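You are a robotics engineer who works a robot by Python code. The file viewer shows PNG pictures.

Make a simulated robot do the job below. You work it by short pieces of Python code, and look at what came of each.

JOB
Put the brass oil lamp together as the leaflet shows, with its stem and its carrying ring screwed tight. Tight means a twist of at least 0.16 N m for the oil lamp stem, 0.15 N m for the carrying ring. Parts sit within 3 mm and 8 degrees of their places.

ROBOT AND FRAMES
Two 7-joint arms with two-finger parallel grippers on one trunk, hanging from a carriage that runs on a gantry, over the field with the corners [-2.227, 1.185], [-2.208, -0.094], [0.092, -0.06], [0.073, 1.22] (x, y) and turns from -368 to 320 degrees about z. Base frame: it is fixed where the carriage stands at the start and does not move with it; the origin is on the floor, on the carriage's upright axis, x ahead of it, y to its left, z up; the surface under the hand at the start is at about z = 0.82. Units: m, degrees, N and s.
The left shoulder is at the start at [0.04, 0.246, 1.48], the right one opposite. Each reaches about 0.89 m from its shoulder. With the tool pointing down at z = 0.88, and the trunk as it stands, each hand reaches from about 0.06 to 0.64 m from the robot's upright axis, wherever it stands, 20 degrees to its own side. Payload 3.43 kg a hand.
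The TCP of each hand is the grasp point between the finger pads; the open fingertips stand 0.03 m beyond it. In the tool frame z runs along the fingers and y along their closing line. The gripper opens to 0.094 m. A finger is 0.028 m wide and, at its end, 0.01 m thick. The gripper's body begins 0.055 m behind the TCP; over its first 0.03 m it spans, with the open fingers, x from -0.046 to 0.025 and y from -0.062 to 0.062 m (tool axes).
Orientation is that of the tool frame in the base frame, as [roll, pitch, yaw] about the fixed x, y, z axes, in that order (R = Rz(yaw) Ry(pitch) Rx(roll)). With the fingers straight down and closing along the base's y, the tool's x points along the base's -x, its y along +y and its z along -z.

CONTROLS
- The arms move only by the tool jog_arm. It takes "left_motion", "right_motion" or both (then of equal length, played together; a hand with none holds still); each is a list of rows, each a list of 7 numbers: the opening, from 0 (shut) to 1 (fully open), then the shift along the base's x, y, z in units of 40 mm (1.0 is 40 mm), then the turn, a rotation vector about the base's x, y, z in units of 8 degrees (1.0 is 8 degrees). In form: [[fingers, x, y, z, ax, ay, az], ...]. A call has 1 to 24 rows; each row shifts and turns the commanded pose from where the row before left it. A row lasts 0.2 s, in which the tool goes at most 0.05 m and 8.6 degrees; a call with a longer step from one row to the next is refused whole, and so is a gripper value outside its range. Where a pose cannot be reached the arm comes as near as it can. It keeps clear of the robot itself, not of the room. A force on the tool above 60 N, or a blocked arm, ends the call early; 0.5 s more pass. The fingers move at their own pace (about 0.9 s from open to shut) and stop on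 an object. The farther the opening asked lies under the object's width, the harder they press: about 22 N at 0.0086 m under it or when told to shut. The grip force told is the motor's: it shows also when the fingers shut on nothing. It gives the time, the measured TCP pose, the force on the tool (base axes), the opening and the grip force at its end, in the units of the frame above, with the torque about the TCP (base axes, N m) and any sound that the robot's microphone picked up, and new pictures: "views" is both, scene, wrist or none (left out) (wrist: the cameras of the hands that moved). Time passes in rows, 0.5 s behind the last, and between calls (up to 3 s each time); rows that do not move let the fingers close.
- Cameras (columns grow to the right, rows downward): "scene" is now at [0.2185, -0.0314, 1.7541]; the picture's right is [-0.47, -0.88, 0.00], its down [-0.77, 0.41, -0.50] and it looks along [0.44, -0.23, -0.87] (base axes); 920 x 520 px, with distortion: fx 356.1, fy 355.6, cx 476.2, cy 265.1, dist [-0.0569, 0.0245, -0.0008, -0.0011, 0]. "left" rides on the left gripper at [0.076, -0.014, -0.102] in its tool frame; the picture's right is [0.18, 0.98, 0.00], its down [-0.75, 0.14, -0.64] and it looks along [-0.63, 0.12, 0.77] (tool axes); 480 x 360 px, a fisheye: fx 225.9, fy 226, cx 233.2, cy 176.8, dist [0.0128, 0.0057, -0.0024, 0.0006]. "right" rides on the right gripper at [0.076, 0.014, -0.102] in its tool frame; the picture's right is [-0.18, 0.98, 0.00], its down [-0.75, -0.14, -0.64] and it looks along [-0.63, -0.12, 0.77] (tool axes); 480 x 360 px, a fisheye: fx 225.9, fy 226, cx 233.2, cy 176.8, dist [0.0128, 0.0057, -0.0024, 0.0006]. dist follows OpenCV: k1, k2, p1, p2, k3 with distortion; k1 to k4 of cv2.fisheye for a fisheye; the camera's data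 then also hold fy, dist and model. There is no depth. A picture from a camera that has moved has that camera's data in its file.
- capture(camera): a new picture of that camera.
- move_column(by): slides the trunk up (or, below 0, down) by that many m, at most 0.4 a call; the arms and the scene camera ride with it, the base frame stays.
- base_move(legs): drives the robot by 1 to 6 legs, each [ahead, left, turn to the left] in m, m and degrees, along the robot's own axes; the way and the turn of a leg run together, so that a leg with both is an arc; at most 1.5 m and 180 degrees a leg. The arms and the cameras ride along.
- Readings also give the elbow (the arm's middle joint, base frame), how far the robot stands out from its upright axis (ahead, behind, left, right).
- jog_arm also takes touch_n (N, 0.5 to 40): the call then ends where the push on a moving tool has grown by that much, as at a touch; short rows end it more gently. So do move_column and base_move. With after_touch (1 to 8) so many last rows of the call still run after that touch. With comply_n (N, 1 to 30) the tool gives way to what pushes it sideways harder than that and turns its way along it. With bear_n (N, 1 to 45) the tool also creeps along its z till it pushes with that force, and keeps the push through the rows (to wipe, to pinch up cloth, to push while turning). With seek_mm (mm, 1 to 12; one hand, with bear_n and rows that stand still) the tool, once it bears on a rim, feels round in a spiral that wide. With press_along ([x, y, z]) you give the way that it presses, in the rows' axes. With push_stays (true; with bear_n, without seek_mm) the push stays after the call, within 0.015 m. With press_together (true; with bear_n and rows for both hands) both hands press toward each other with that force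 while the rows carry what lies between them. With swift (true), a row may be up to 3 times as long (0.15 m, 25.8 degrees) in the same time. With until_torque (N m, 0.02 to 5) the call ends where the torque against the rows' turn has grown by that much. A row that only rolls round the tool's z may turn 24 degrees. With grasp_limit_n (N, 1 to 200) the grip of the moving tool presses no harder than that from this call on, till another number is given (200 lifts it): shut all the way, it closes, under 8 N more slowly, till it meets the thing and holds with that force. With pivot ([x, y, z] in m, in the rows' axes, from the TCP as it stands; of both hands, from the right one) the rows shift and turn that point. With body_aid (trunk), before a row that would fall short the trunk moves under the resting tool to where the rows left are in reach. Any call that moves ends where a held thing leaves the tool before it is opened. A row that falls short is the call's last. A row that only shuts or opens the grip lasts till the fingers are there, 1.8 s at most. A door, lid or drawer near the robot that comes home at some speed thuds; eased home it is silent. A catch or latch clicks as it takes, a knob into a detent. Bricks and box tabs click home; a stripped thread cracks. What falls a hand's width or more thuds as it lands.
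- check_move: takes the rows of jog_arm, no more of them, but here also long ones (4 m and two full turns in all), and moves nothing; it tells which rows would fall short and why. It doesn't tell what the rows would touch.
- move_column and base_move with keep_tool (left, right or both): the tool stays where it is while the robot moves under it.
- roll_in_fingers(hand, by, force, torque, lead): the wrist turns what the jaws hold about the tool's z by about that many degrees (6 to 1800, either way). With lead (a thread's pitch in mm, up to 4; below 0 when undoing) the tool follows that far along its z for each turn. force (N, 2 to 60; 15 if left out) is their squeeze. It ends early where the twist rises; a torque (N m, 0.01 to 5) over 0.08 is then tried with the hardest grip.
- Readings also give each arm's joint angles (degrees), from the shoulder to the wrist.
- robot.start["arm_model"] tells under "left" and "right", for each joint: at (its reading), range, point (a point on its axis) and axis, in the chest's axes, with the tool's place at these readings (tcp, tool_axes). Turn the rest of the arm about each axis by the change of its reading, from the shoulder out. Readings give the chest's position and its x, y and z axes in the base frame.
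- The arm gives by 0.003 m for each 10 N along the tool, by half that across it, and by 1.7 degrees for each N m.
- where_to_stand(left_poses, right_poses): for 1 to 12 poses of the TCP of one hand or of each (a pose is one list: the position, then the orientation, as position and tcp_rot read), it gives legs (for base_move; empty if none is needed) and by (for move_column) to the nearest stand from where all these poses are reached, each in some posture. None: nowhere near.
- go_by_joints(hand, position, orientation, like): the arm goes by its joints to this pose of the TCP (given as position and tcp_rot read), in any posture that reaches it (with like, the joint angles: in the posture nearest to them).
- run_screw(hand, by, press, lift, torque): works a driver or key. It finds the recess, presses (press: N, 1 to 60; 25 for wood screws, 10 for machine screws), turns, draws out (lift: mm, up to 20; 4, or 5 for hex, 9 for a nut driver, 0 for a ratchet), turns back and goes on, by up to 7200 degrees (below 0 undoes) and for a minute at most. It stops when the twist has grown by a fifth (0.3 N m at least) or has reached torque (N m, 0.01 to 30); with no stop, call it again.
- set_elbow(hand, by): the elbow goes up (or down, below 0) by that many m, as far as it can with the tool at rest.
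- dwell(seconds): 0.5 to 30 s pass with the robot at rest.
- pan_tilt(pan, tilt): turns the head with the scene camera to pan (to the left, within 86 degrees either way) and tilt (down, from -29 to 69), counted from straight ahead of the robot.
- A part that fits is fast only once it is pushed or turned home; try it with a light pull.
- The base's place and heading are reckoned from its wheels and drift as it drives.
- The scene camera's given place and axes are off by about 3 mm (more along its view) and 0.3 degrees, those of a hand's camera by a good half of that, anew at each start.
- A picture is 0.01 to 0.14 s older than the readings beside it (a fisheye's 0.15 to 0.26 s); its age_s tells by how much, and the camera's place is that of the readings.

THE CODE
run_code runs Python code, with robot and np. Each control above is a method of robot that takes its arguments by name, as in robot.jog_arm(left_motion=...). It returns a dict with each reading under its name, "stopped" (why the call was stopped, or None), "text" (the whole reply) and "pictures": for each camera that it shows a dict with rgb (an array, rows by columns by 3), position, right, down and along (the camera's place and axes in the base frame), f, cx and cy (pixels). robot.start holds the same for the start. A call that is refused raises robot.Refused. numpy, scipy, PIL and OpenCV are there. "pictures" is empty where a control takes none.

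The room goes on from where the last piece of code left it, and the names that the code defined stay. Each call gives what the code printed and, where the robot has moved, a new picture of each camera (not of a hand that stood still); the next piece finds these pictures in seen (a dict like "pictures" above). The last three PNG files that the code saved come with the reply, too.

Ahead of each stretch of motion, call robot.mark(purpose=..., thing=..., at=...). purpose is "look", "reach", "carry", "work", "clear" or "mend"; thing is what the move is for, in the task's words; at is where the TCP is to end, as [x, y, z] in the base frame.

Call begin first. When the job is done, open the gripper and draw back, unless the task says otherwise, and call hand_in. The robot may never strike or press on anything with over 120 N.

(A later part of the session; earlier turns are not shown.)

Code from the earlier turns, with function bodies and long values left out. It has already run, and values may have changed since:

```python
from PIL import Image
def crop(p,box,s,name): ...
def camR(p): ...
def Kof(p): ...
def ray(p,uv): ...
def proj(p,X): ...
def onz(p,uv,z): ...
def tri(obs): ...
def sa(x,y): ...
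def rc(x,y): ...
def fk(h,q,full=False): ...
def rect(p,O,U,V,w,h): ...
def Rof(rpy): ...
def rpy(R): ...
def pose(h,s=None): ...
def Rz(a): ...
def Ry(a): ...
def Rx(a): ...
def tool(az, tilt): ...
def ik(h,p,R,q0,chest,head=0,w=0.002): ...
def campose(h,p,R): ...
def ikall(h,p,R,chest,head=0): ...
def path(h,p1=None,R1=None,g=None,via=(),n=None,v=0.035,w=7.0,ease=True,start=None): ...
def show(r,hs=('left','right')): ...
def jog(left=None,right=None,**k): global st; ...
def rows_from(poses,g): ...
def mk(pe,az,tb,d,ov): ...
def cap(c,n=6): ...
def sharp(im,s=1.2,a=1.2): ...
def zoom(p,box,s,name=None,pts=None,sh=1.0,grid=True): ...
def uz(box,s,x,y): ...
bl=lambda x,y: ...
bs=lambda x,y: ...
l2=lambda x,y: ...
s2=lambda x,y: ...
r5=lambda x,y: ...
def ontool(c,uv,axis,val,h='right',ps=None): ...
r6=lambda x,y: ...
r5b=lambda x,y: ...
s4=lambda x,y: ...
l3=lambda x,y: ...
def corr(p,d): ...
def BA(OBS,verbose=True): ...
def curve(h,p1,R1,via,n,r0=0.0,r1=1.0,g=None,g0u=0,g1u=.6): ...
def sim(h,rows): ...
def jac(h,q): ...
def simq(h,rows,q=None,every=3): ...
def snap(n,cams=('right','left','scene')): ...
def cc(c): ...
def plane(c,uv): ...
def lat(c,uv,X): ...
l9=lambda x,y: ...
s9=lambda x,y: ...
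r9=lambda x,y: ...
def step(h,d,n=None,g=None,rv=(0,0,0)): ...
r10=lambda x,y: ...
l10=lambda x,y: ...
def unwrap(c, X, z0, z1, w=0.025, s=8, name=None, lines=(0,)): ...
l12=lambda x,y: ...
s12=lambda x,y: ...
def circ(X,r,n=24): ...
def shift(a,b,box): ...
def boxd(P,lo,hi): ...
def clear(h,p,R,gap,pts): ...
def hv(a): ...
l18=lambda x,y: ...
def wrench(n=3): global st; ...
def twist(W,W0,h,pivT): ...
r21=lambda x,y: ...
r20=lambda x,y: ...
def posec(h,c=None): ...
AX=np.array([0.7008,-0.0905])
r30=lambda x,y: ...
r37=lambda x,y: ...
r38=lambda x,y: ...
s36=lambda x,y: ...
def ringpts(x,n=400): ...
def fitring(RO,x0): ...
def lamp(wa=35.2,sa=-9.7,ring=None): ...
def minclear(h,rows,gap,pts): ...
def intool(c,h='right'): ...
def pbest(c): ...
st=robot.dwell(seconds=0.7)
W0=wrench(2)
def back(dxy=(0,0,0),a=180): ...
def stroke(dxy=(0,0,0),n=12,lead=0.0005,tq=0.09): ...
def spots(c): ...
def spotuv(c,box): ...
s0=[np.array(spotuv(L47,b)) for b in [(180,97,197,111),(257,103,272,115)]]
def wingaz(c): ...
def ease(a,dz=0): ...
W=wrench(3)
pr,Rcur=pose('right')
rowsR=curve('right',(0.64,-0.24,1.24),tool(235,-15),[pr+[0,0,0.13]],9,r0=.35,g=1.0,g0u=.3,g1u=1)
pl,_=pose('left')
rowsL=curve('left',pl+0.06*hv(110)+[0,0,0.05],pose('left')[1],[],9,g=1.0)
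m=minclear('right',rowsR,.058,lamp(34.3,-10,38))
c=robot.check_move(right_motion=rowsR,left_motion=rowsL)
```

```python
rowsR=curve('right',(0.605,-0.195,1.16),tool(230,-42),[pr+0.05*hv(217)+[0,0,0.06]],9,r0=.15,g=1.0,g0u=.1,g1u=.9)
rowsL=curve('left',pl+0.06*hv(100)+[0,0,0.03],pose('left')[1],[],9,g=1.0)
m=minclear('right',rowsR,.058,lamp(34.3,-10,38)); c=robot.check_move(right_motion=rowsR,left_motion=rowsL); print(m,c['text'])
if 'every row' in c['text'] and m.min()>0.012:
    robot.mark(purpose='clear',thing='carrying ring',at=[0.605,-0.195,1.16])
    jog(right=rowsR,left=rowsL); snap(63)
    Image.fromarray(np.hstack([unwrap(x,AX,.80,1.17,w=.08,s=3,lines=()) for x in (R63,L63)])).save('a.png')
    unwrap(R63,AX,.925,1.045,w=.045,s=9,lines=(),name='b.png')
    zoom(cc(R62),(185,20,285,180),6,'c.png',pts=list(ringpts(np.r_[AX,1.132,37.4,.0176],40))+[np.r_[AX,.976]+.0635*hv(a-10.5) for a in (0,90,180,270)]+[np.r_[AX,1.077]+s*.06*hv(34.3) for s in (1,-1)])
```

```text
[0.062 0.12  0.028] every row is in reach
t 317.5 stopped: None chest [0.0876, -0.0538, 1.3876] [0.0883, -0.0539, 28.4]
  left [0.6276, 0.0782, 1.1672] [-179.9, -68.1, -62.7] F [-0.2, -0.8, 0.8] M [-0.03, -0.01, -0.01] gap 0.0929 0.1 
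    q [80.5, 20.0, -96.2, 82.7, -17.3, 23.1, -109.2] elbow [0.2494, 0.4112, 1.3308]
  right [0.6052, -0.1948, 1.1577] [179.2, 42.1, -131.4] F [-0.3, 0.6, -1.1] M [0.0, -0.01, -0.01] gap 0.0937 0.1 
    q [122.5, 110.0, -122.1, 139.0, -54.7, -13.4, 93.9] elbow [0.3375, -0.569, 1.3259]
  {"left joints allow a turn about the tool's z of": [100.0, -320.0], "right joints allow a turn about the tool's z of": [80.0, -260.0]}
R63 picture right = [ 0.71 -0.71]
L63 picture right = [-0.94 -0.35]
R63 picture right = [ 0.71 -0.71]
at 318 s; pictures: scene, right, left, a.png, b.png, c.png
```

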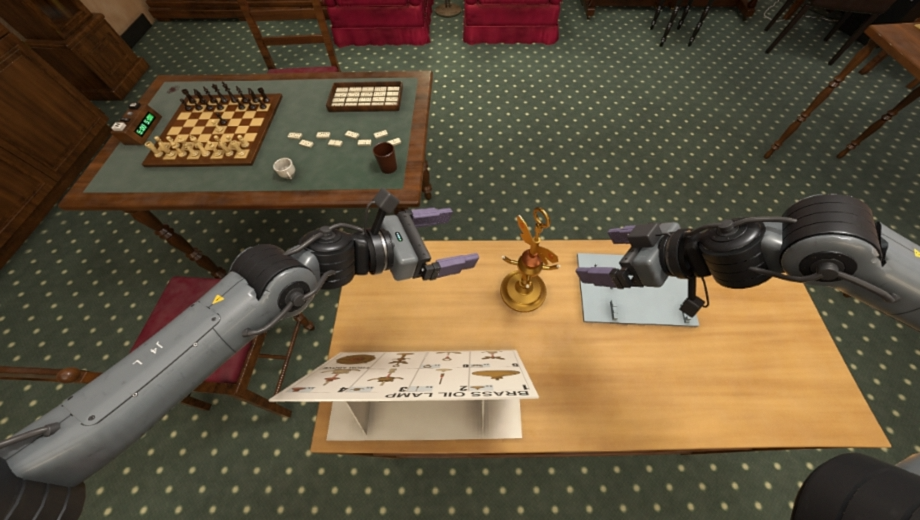

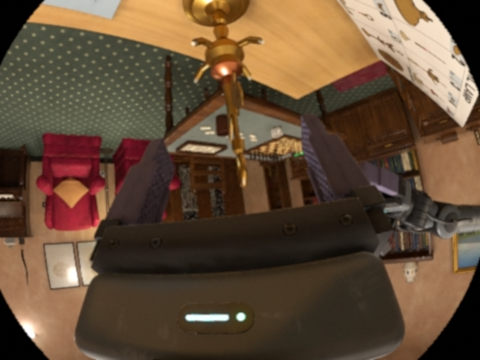

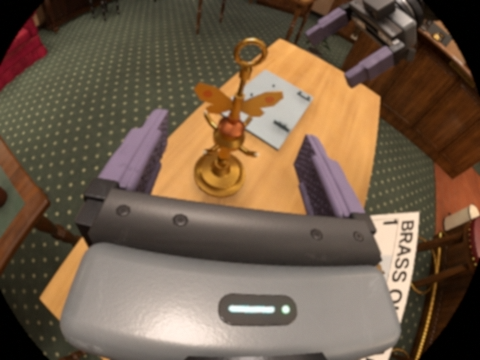

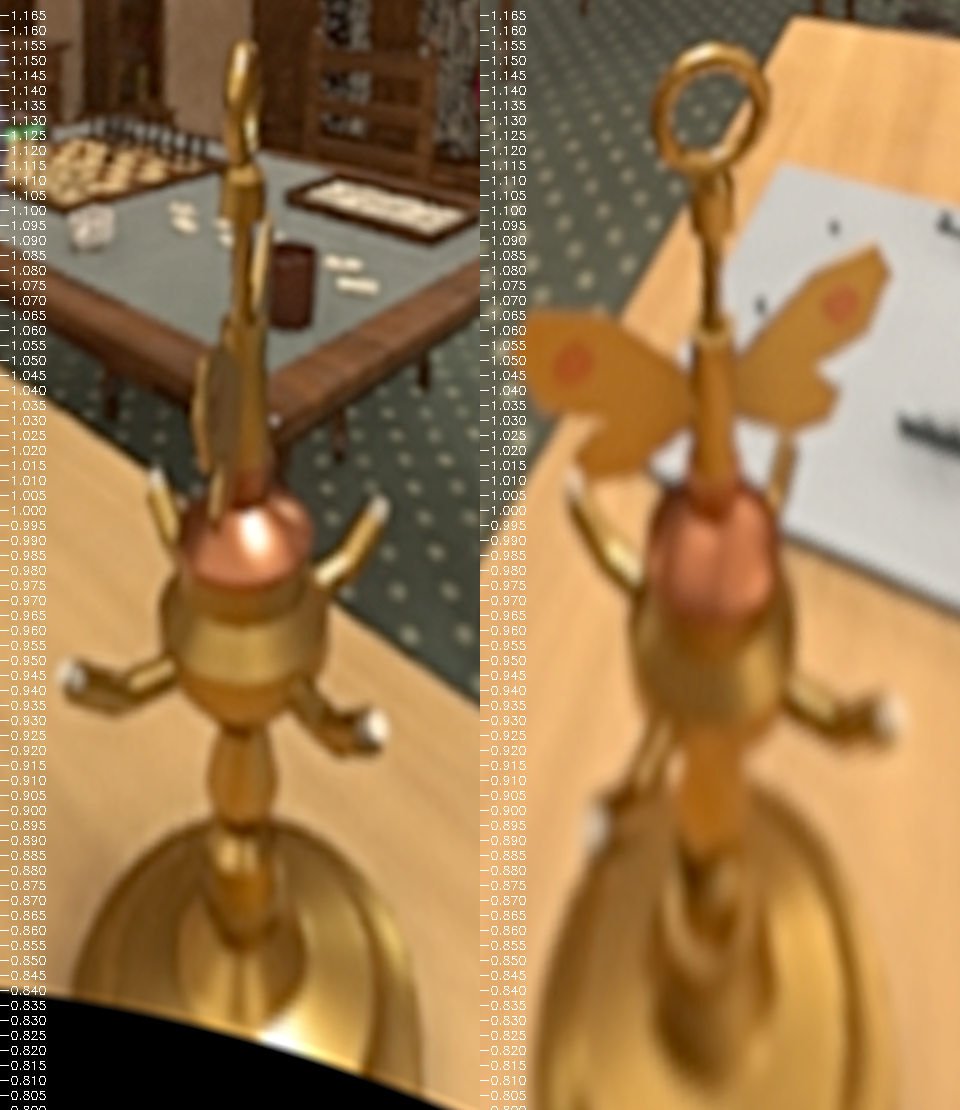

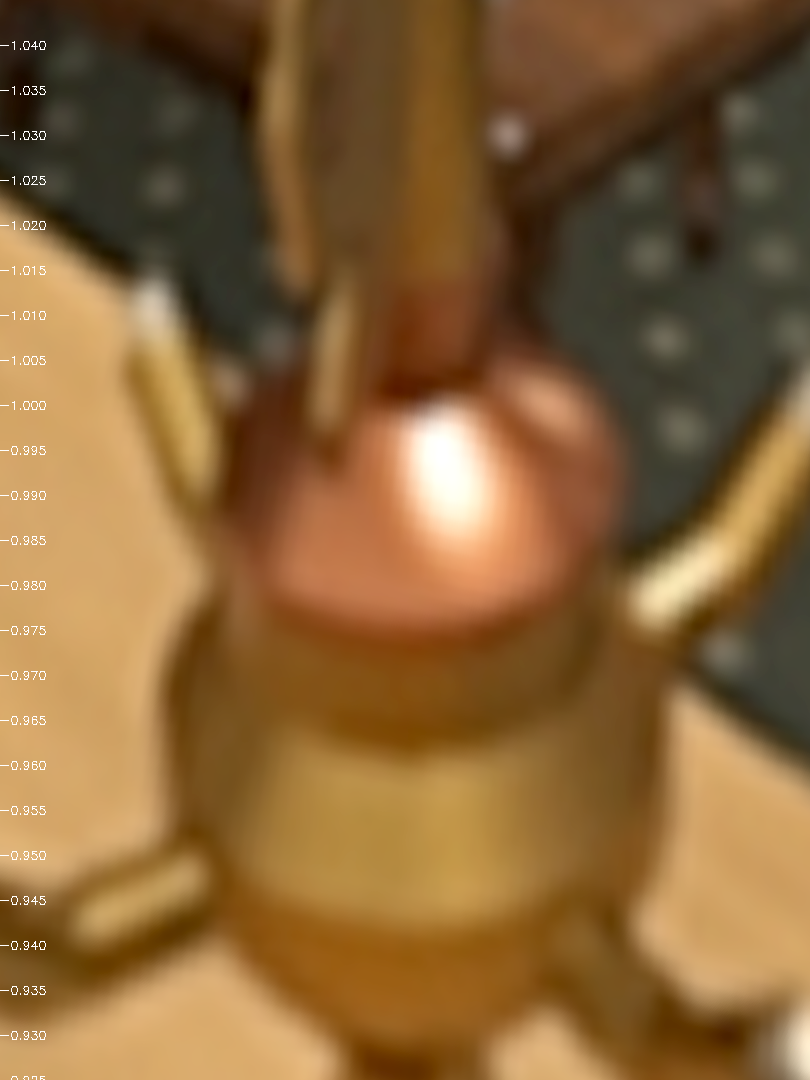

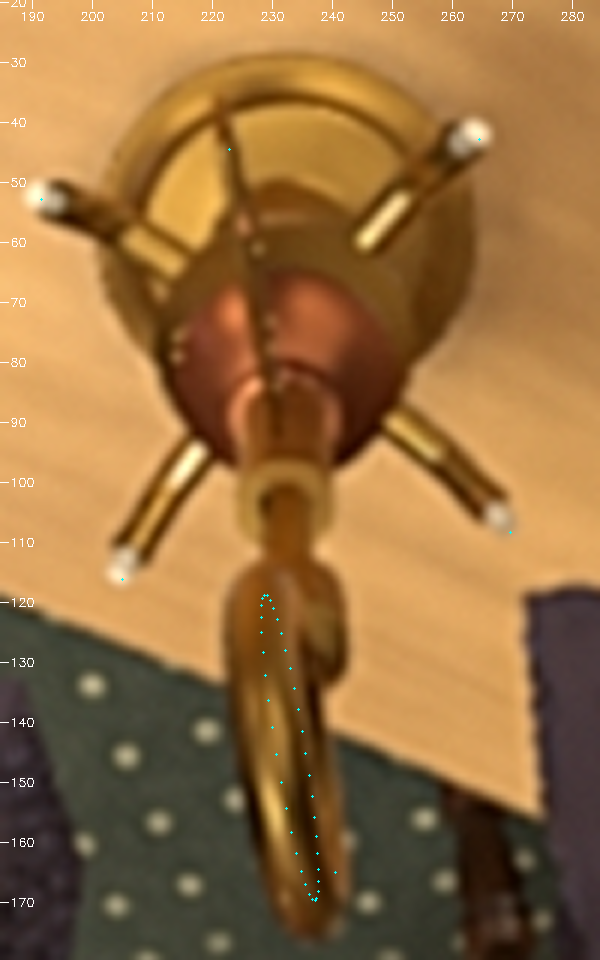

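Request:
hand_in()

```text
Handed in.
```

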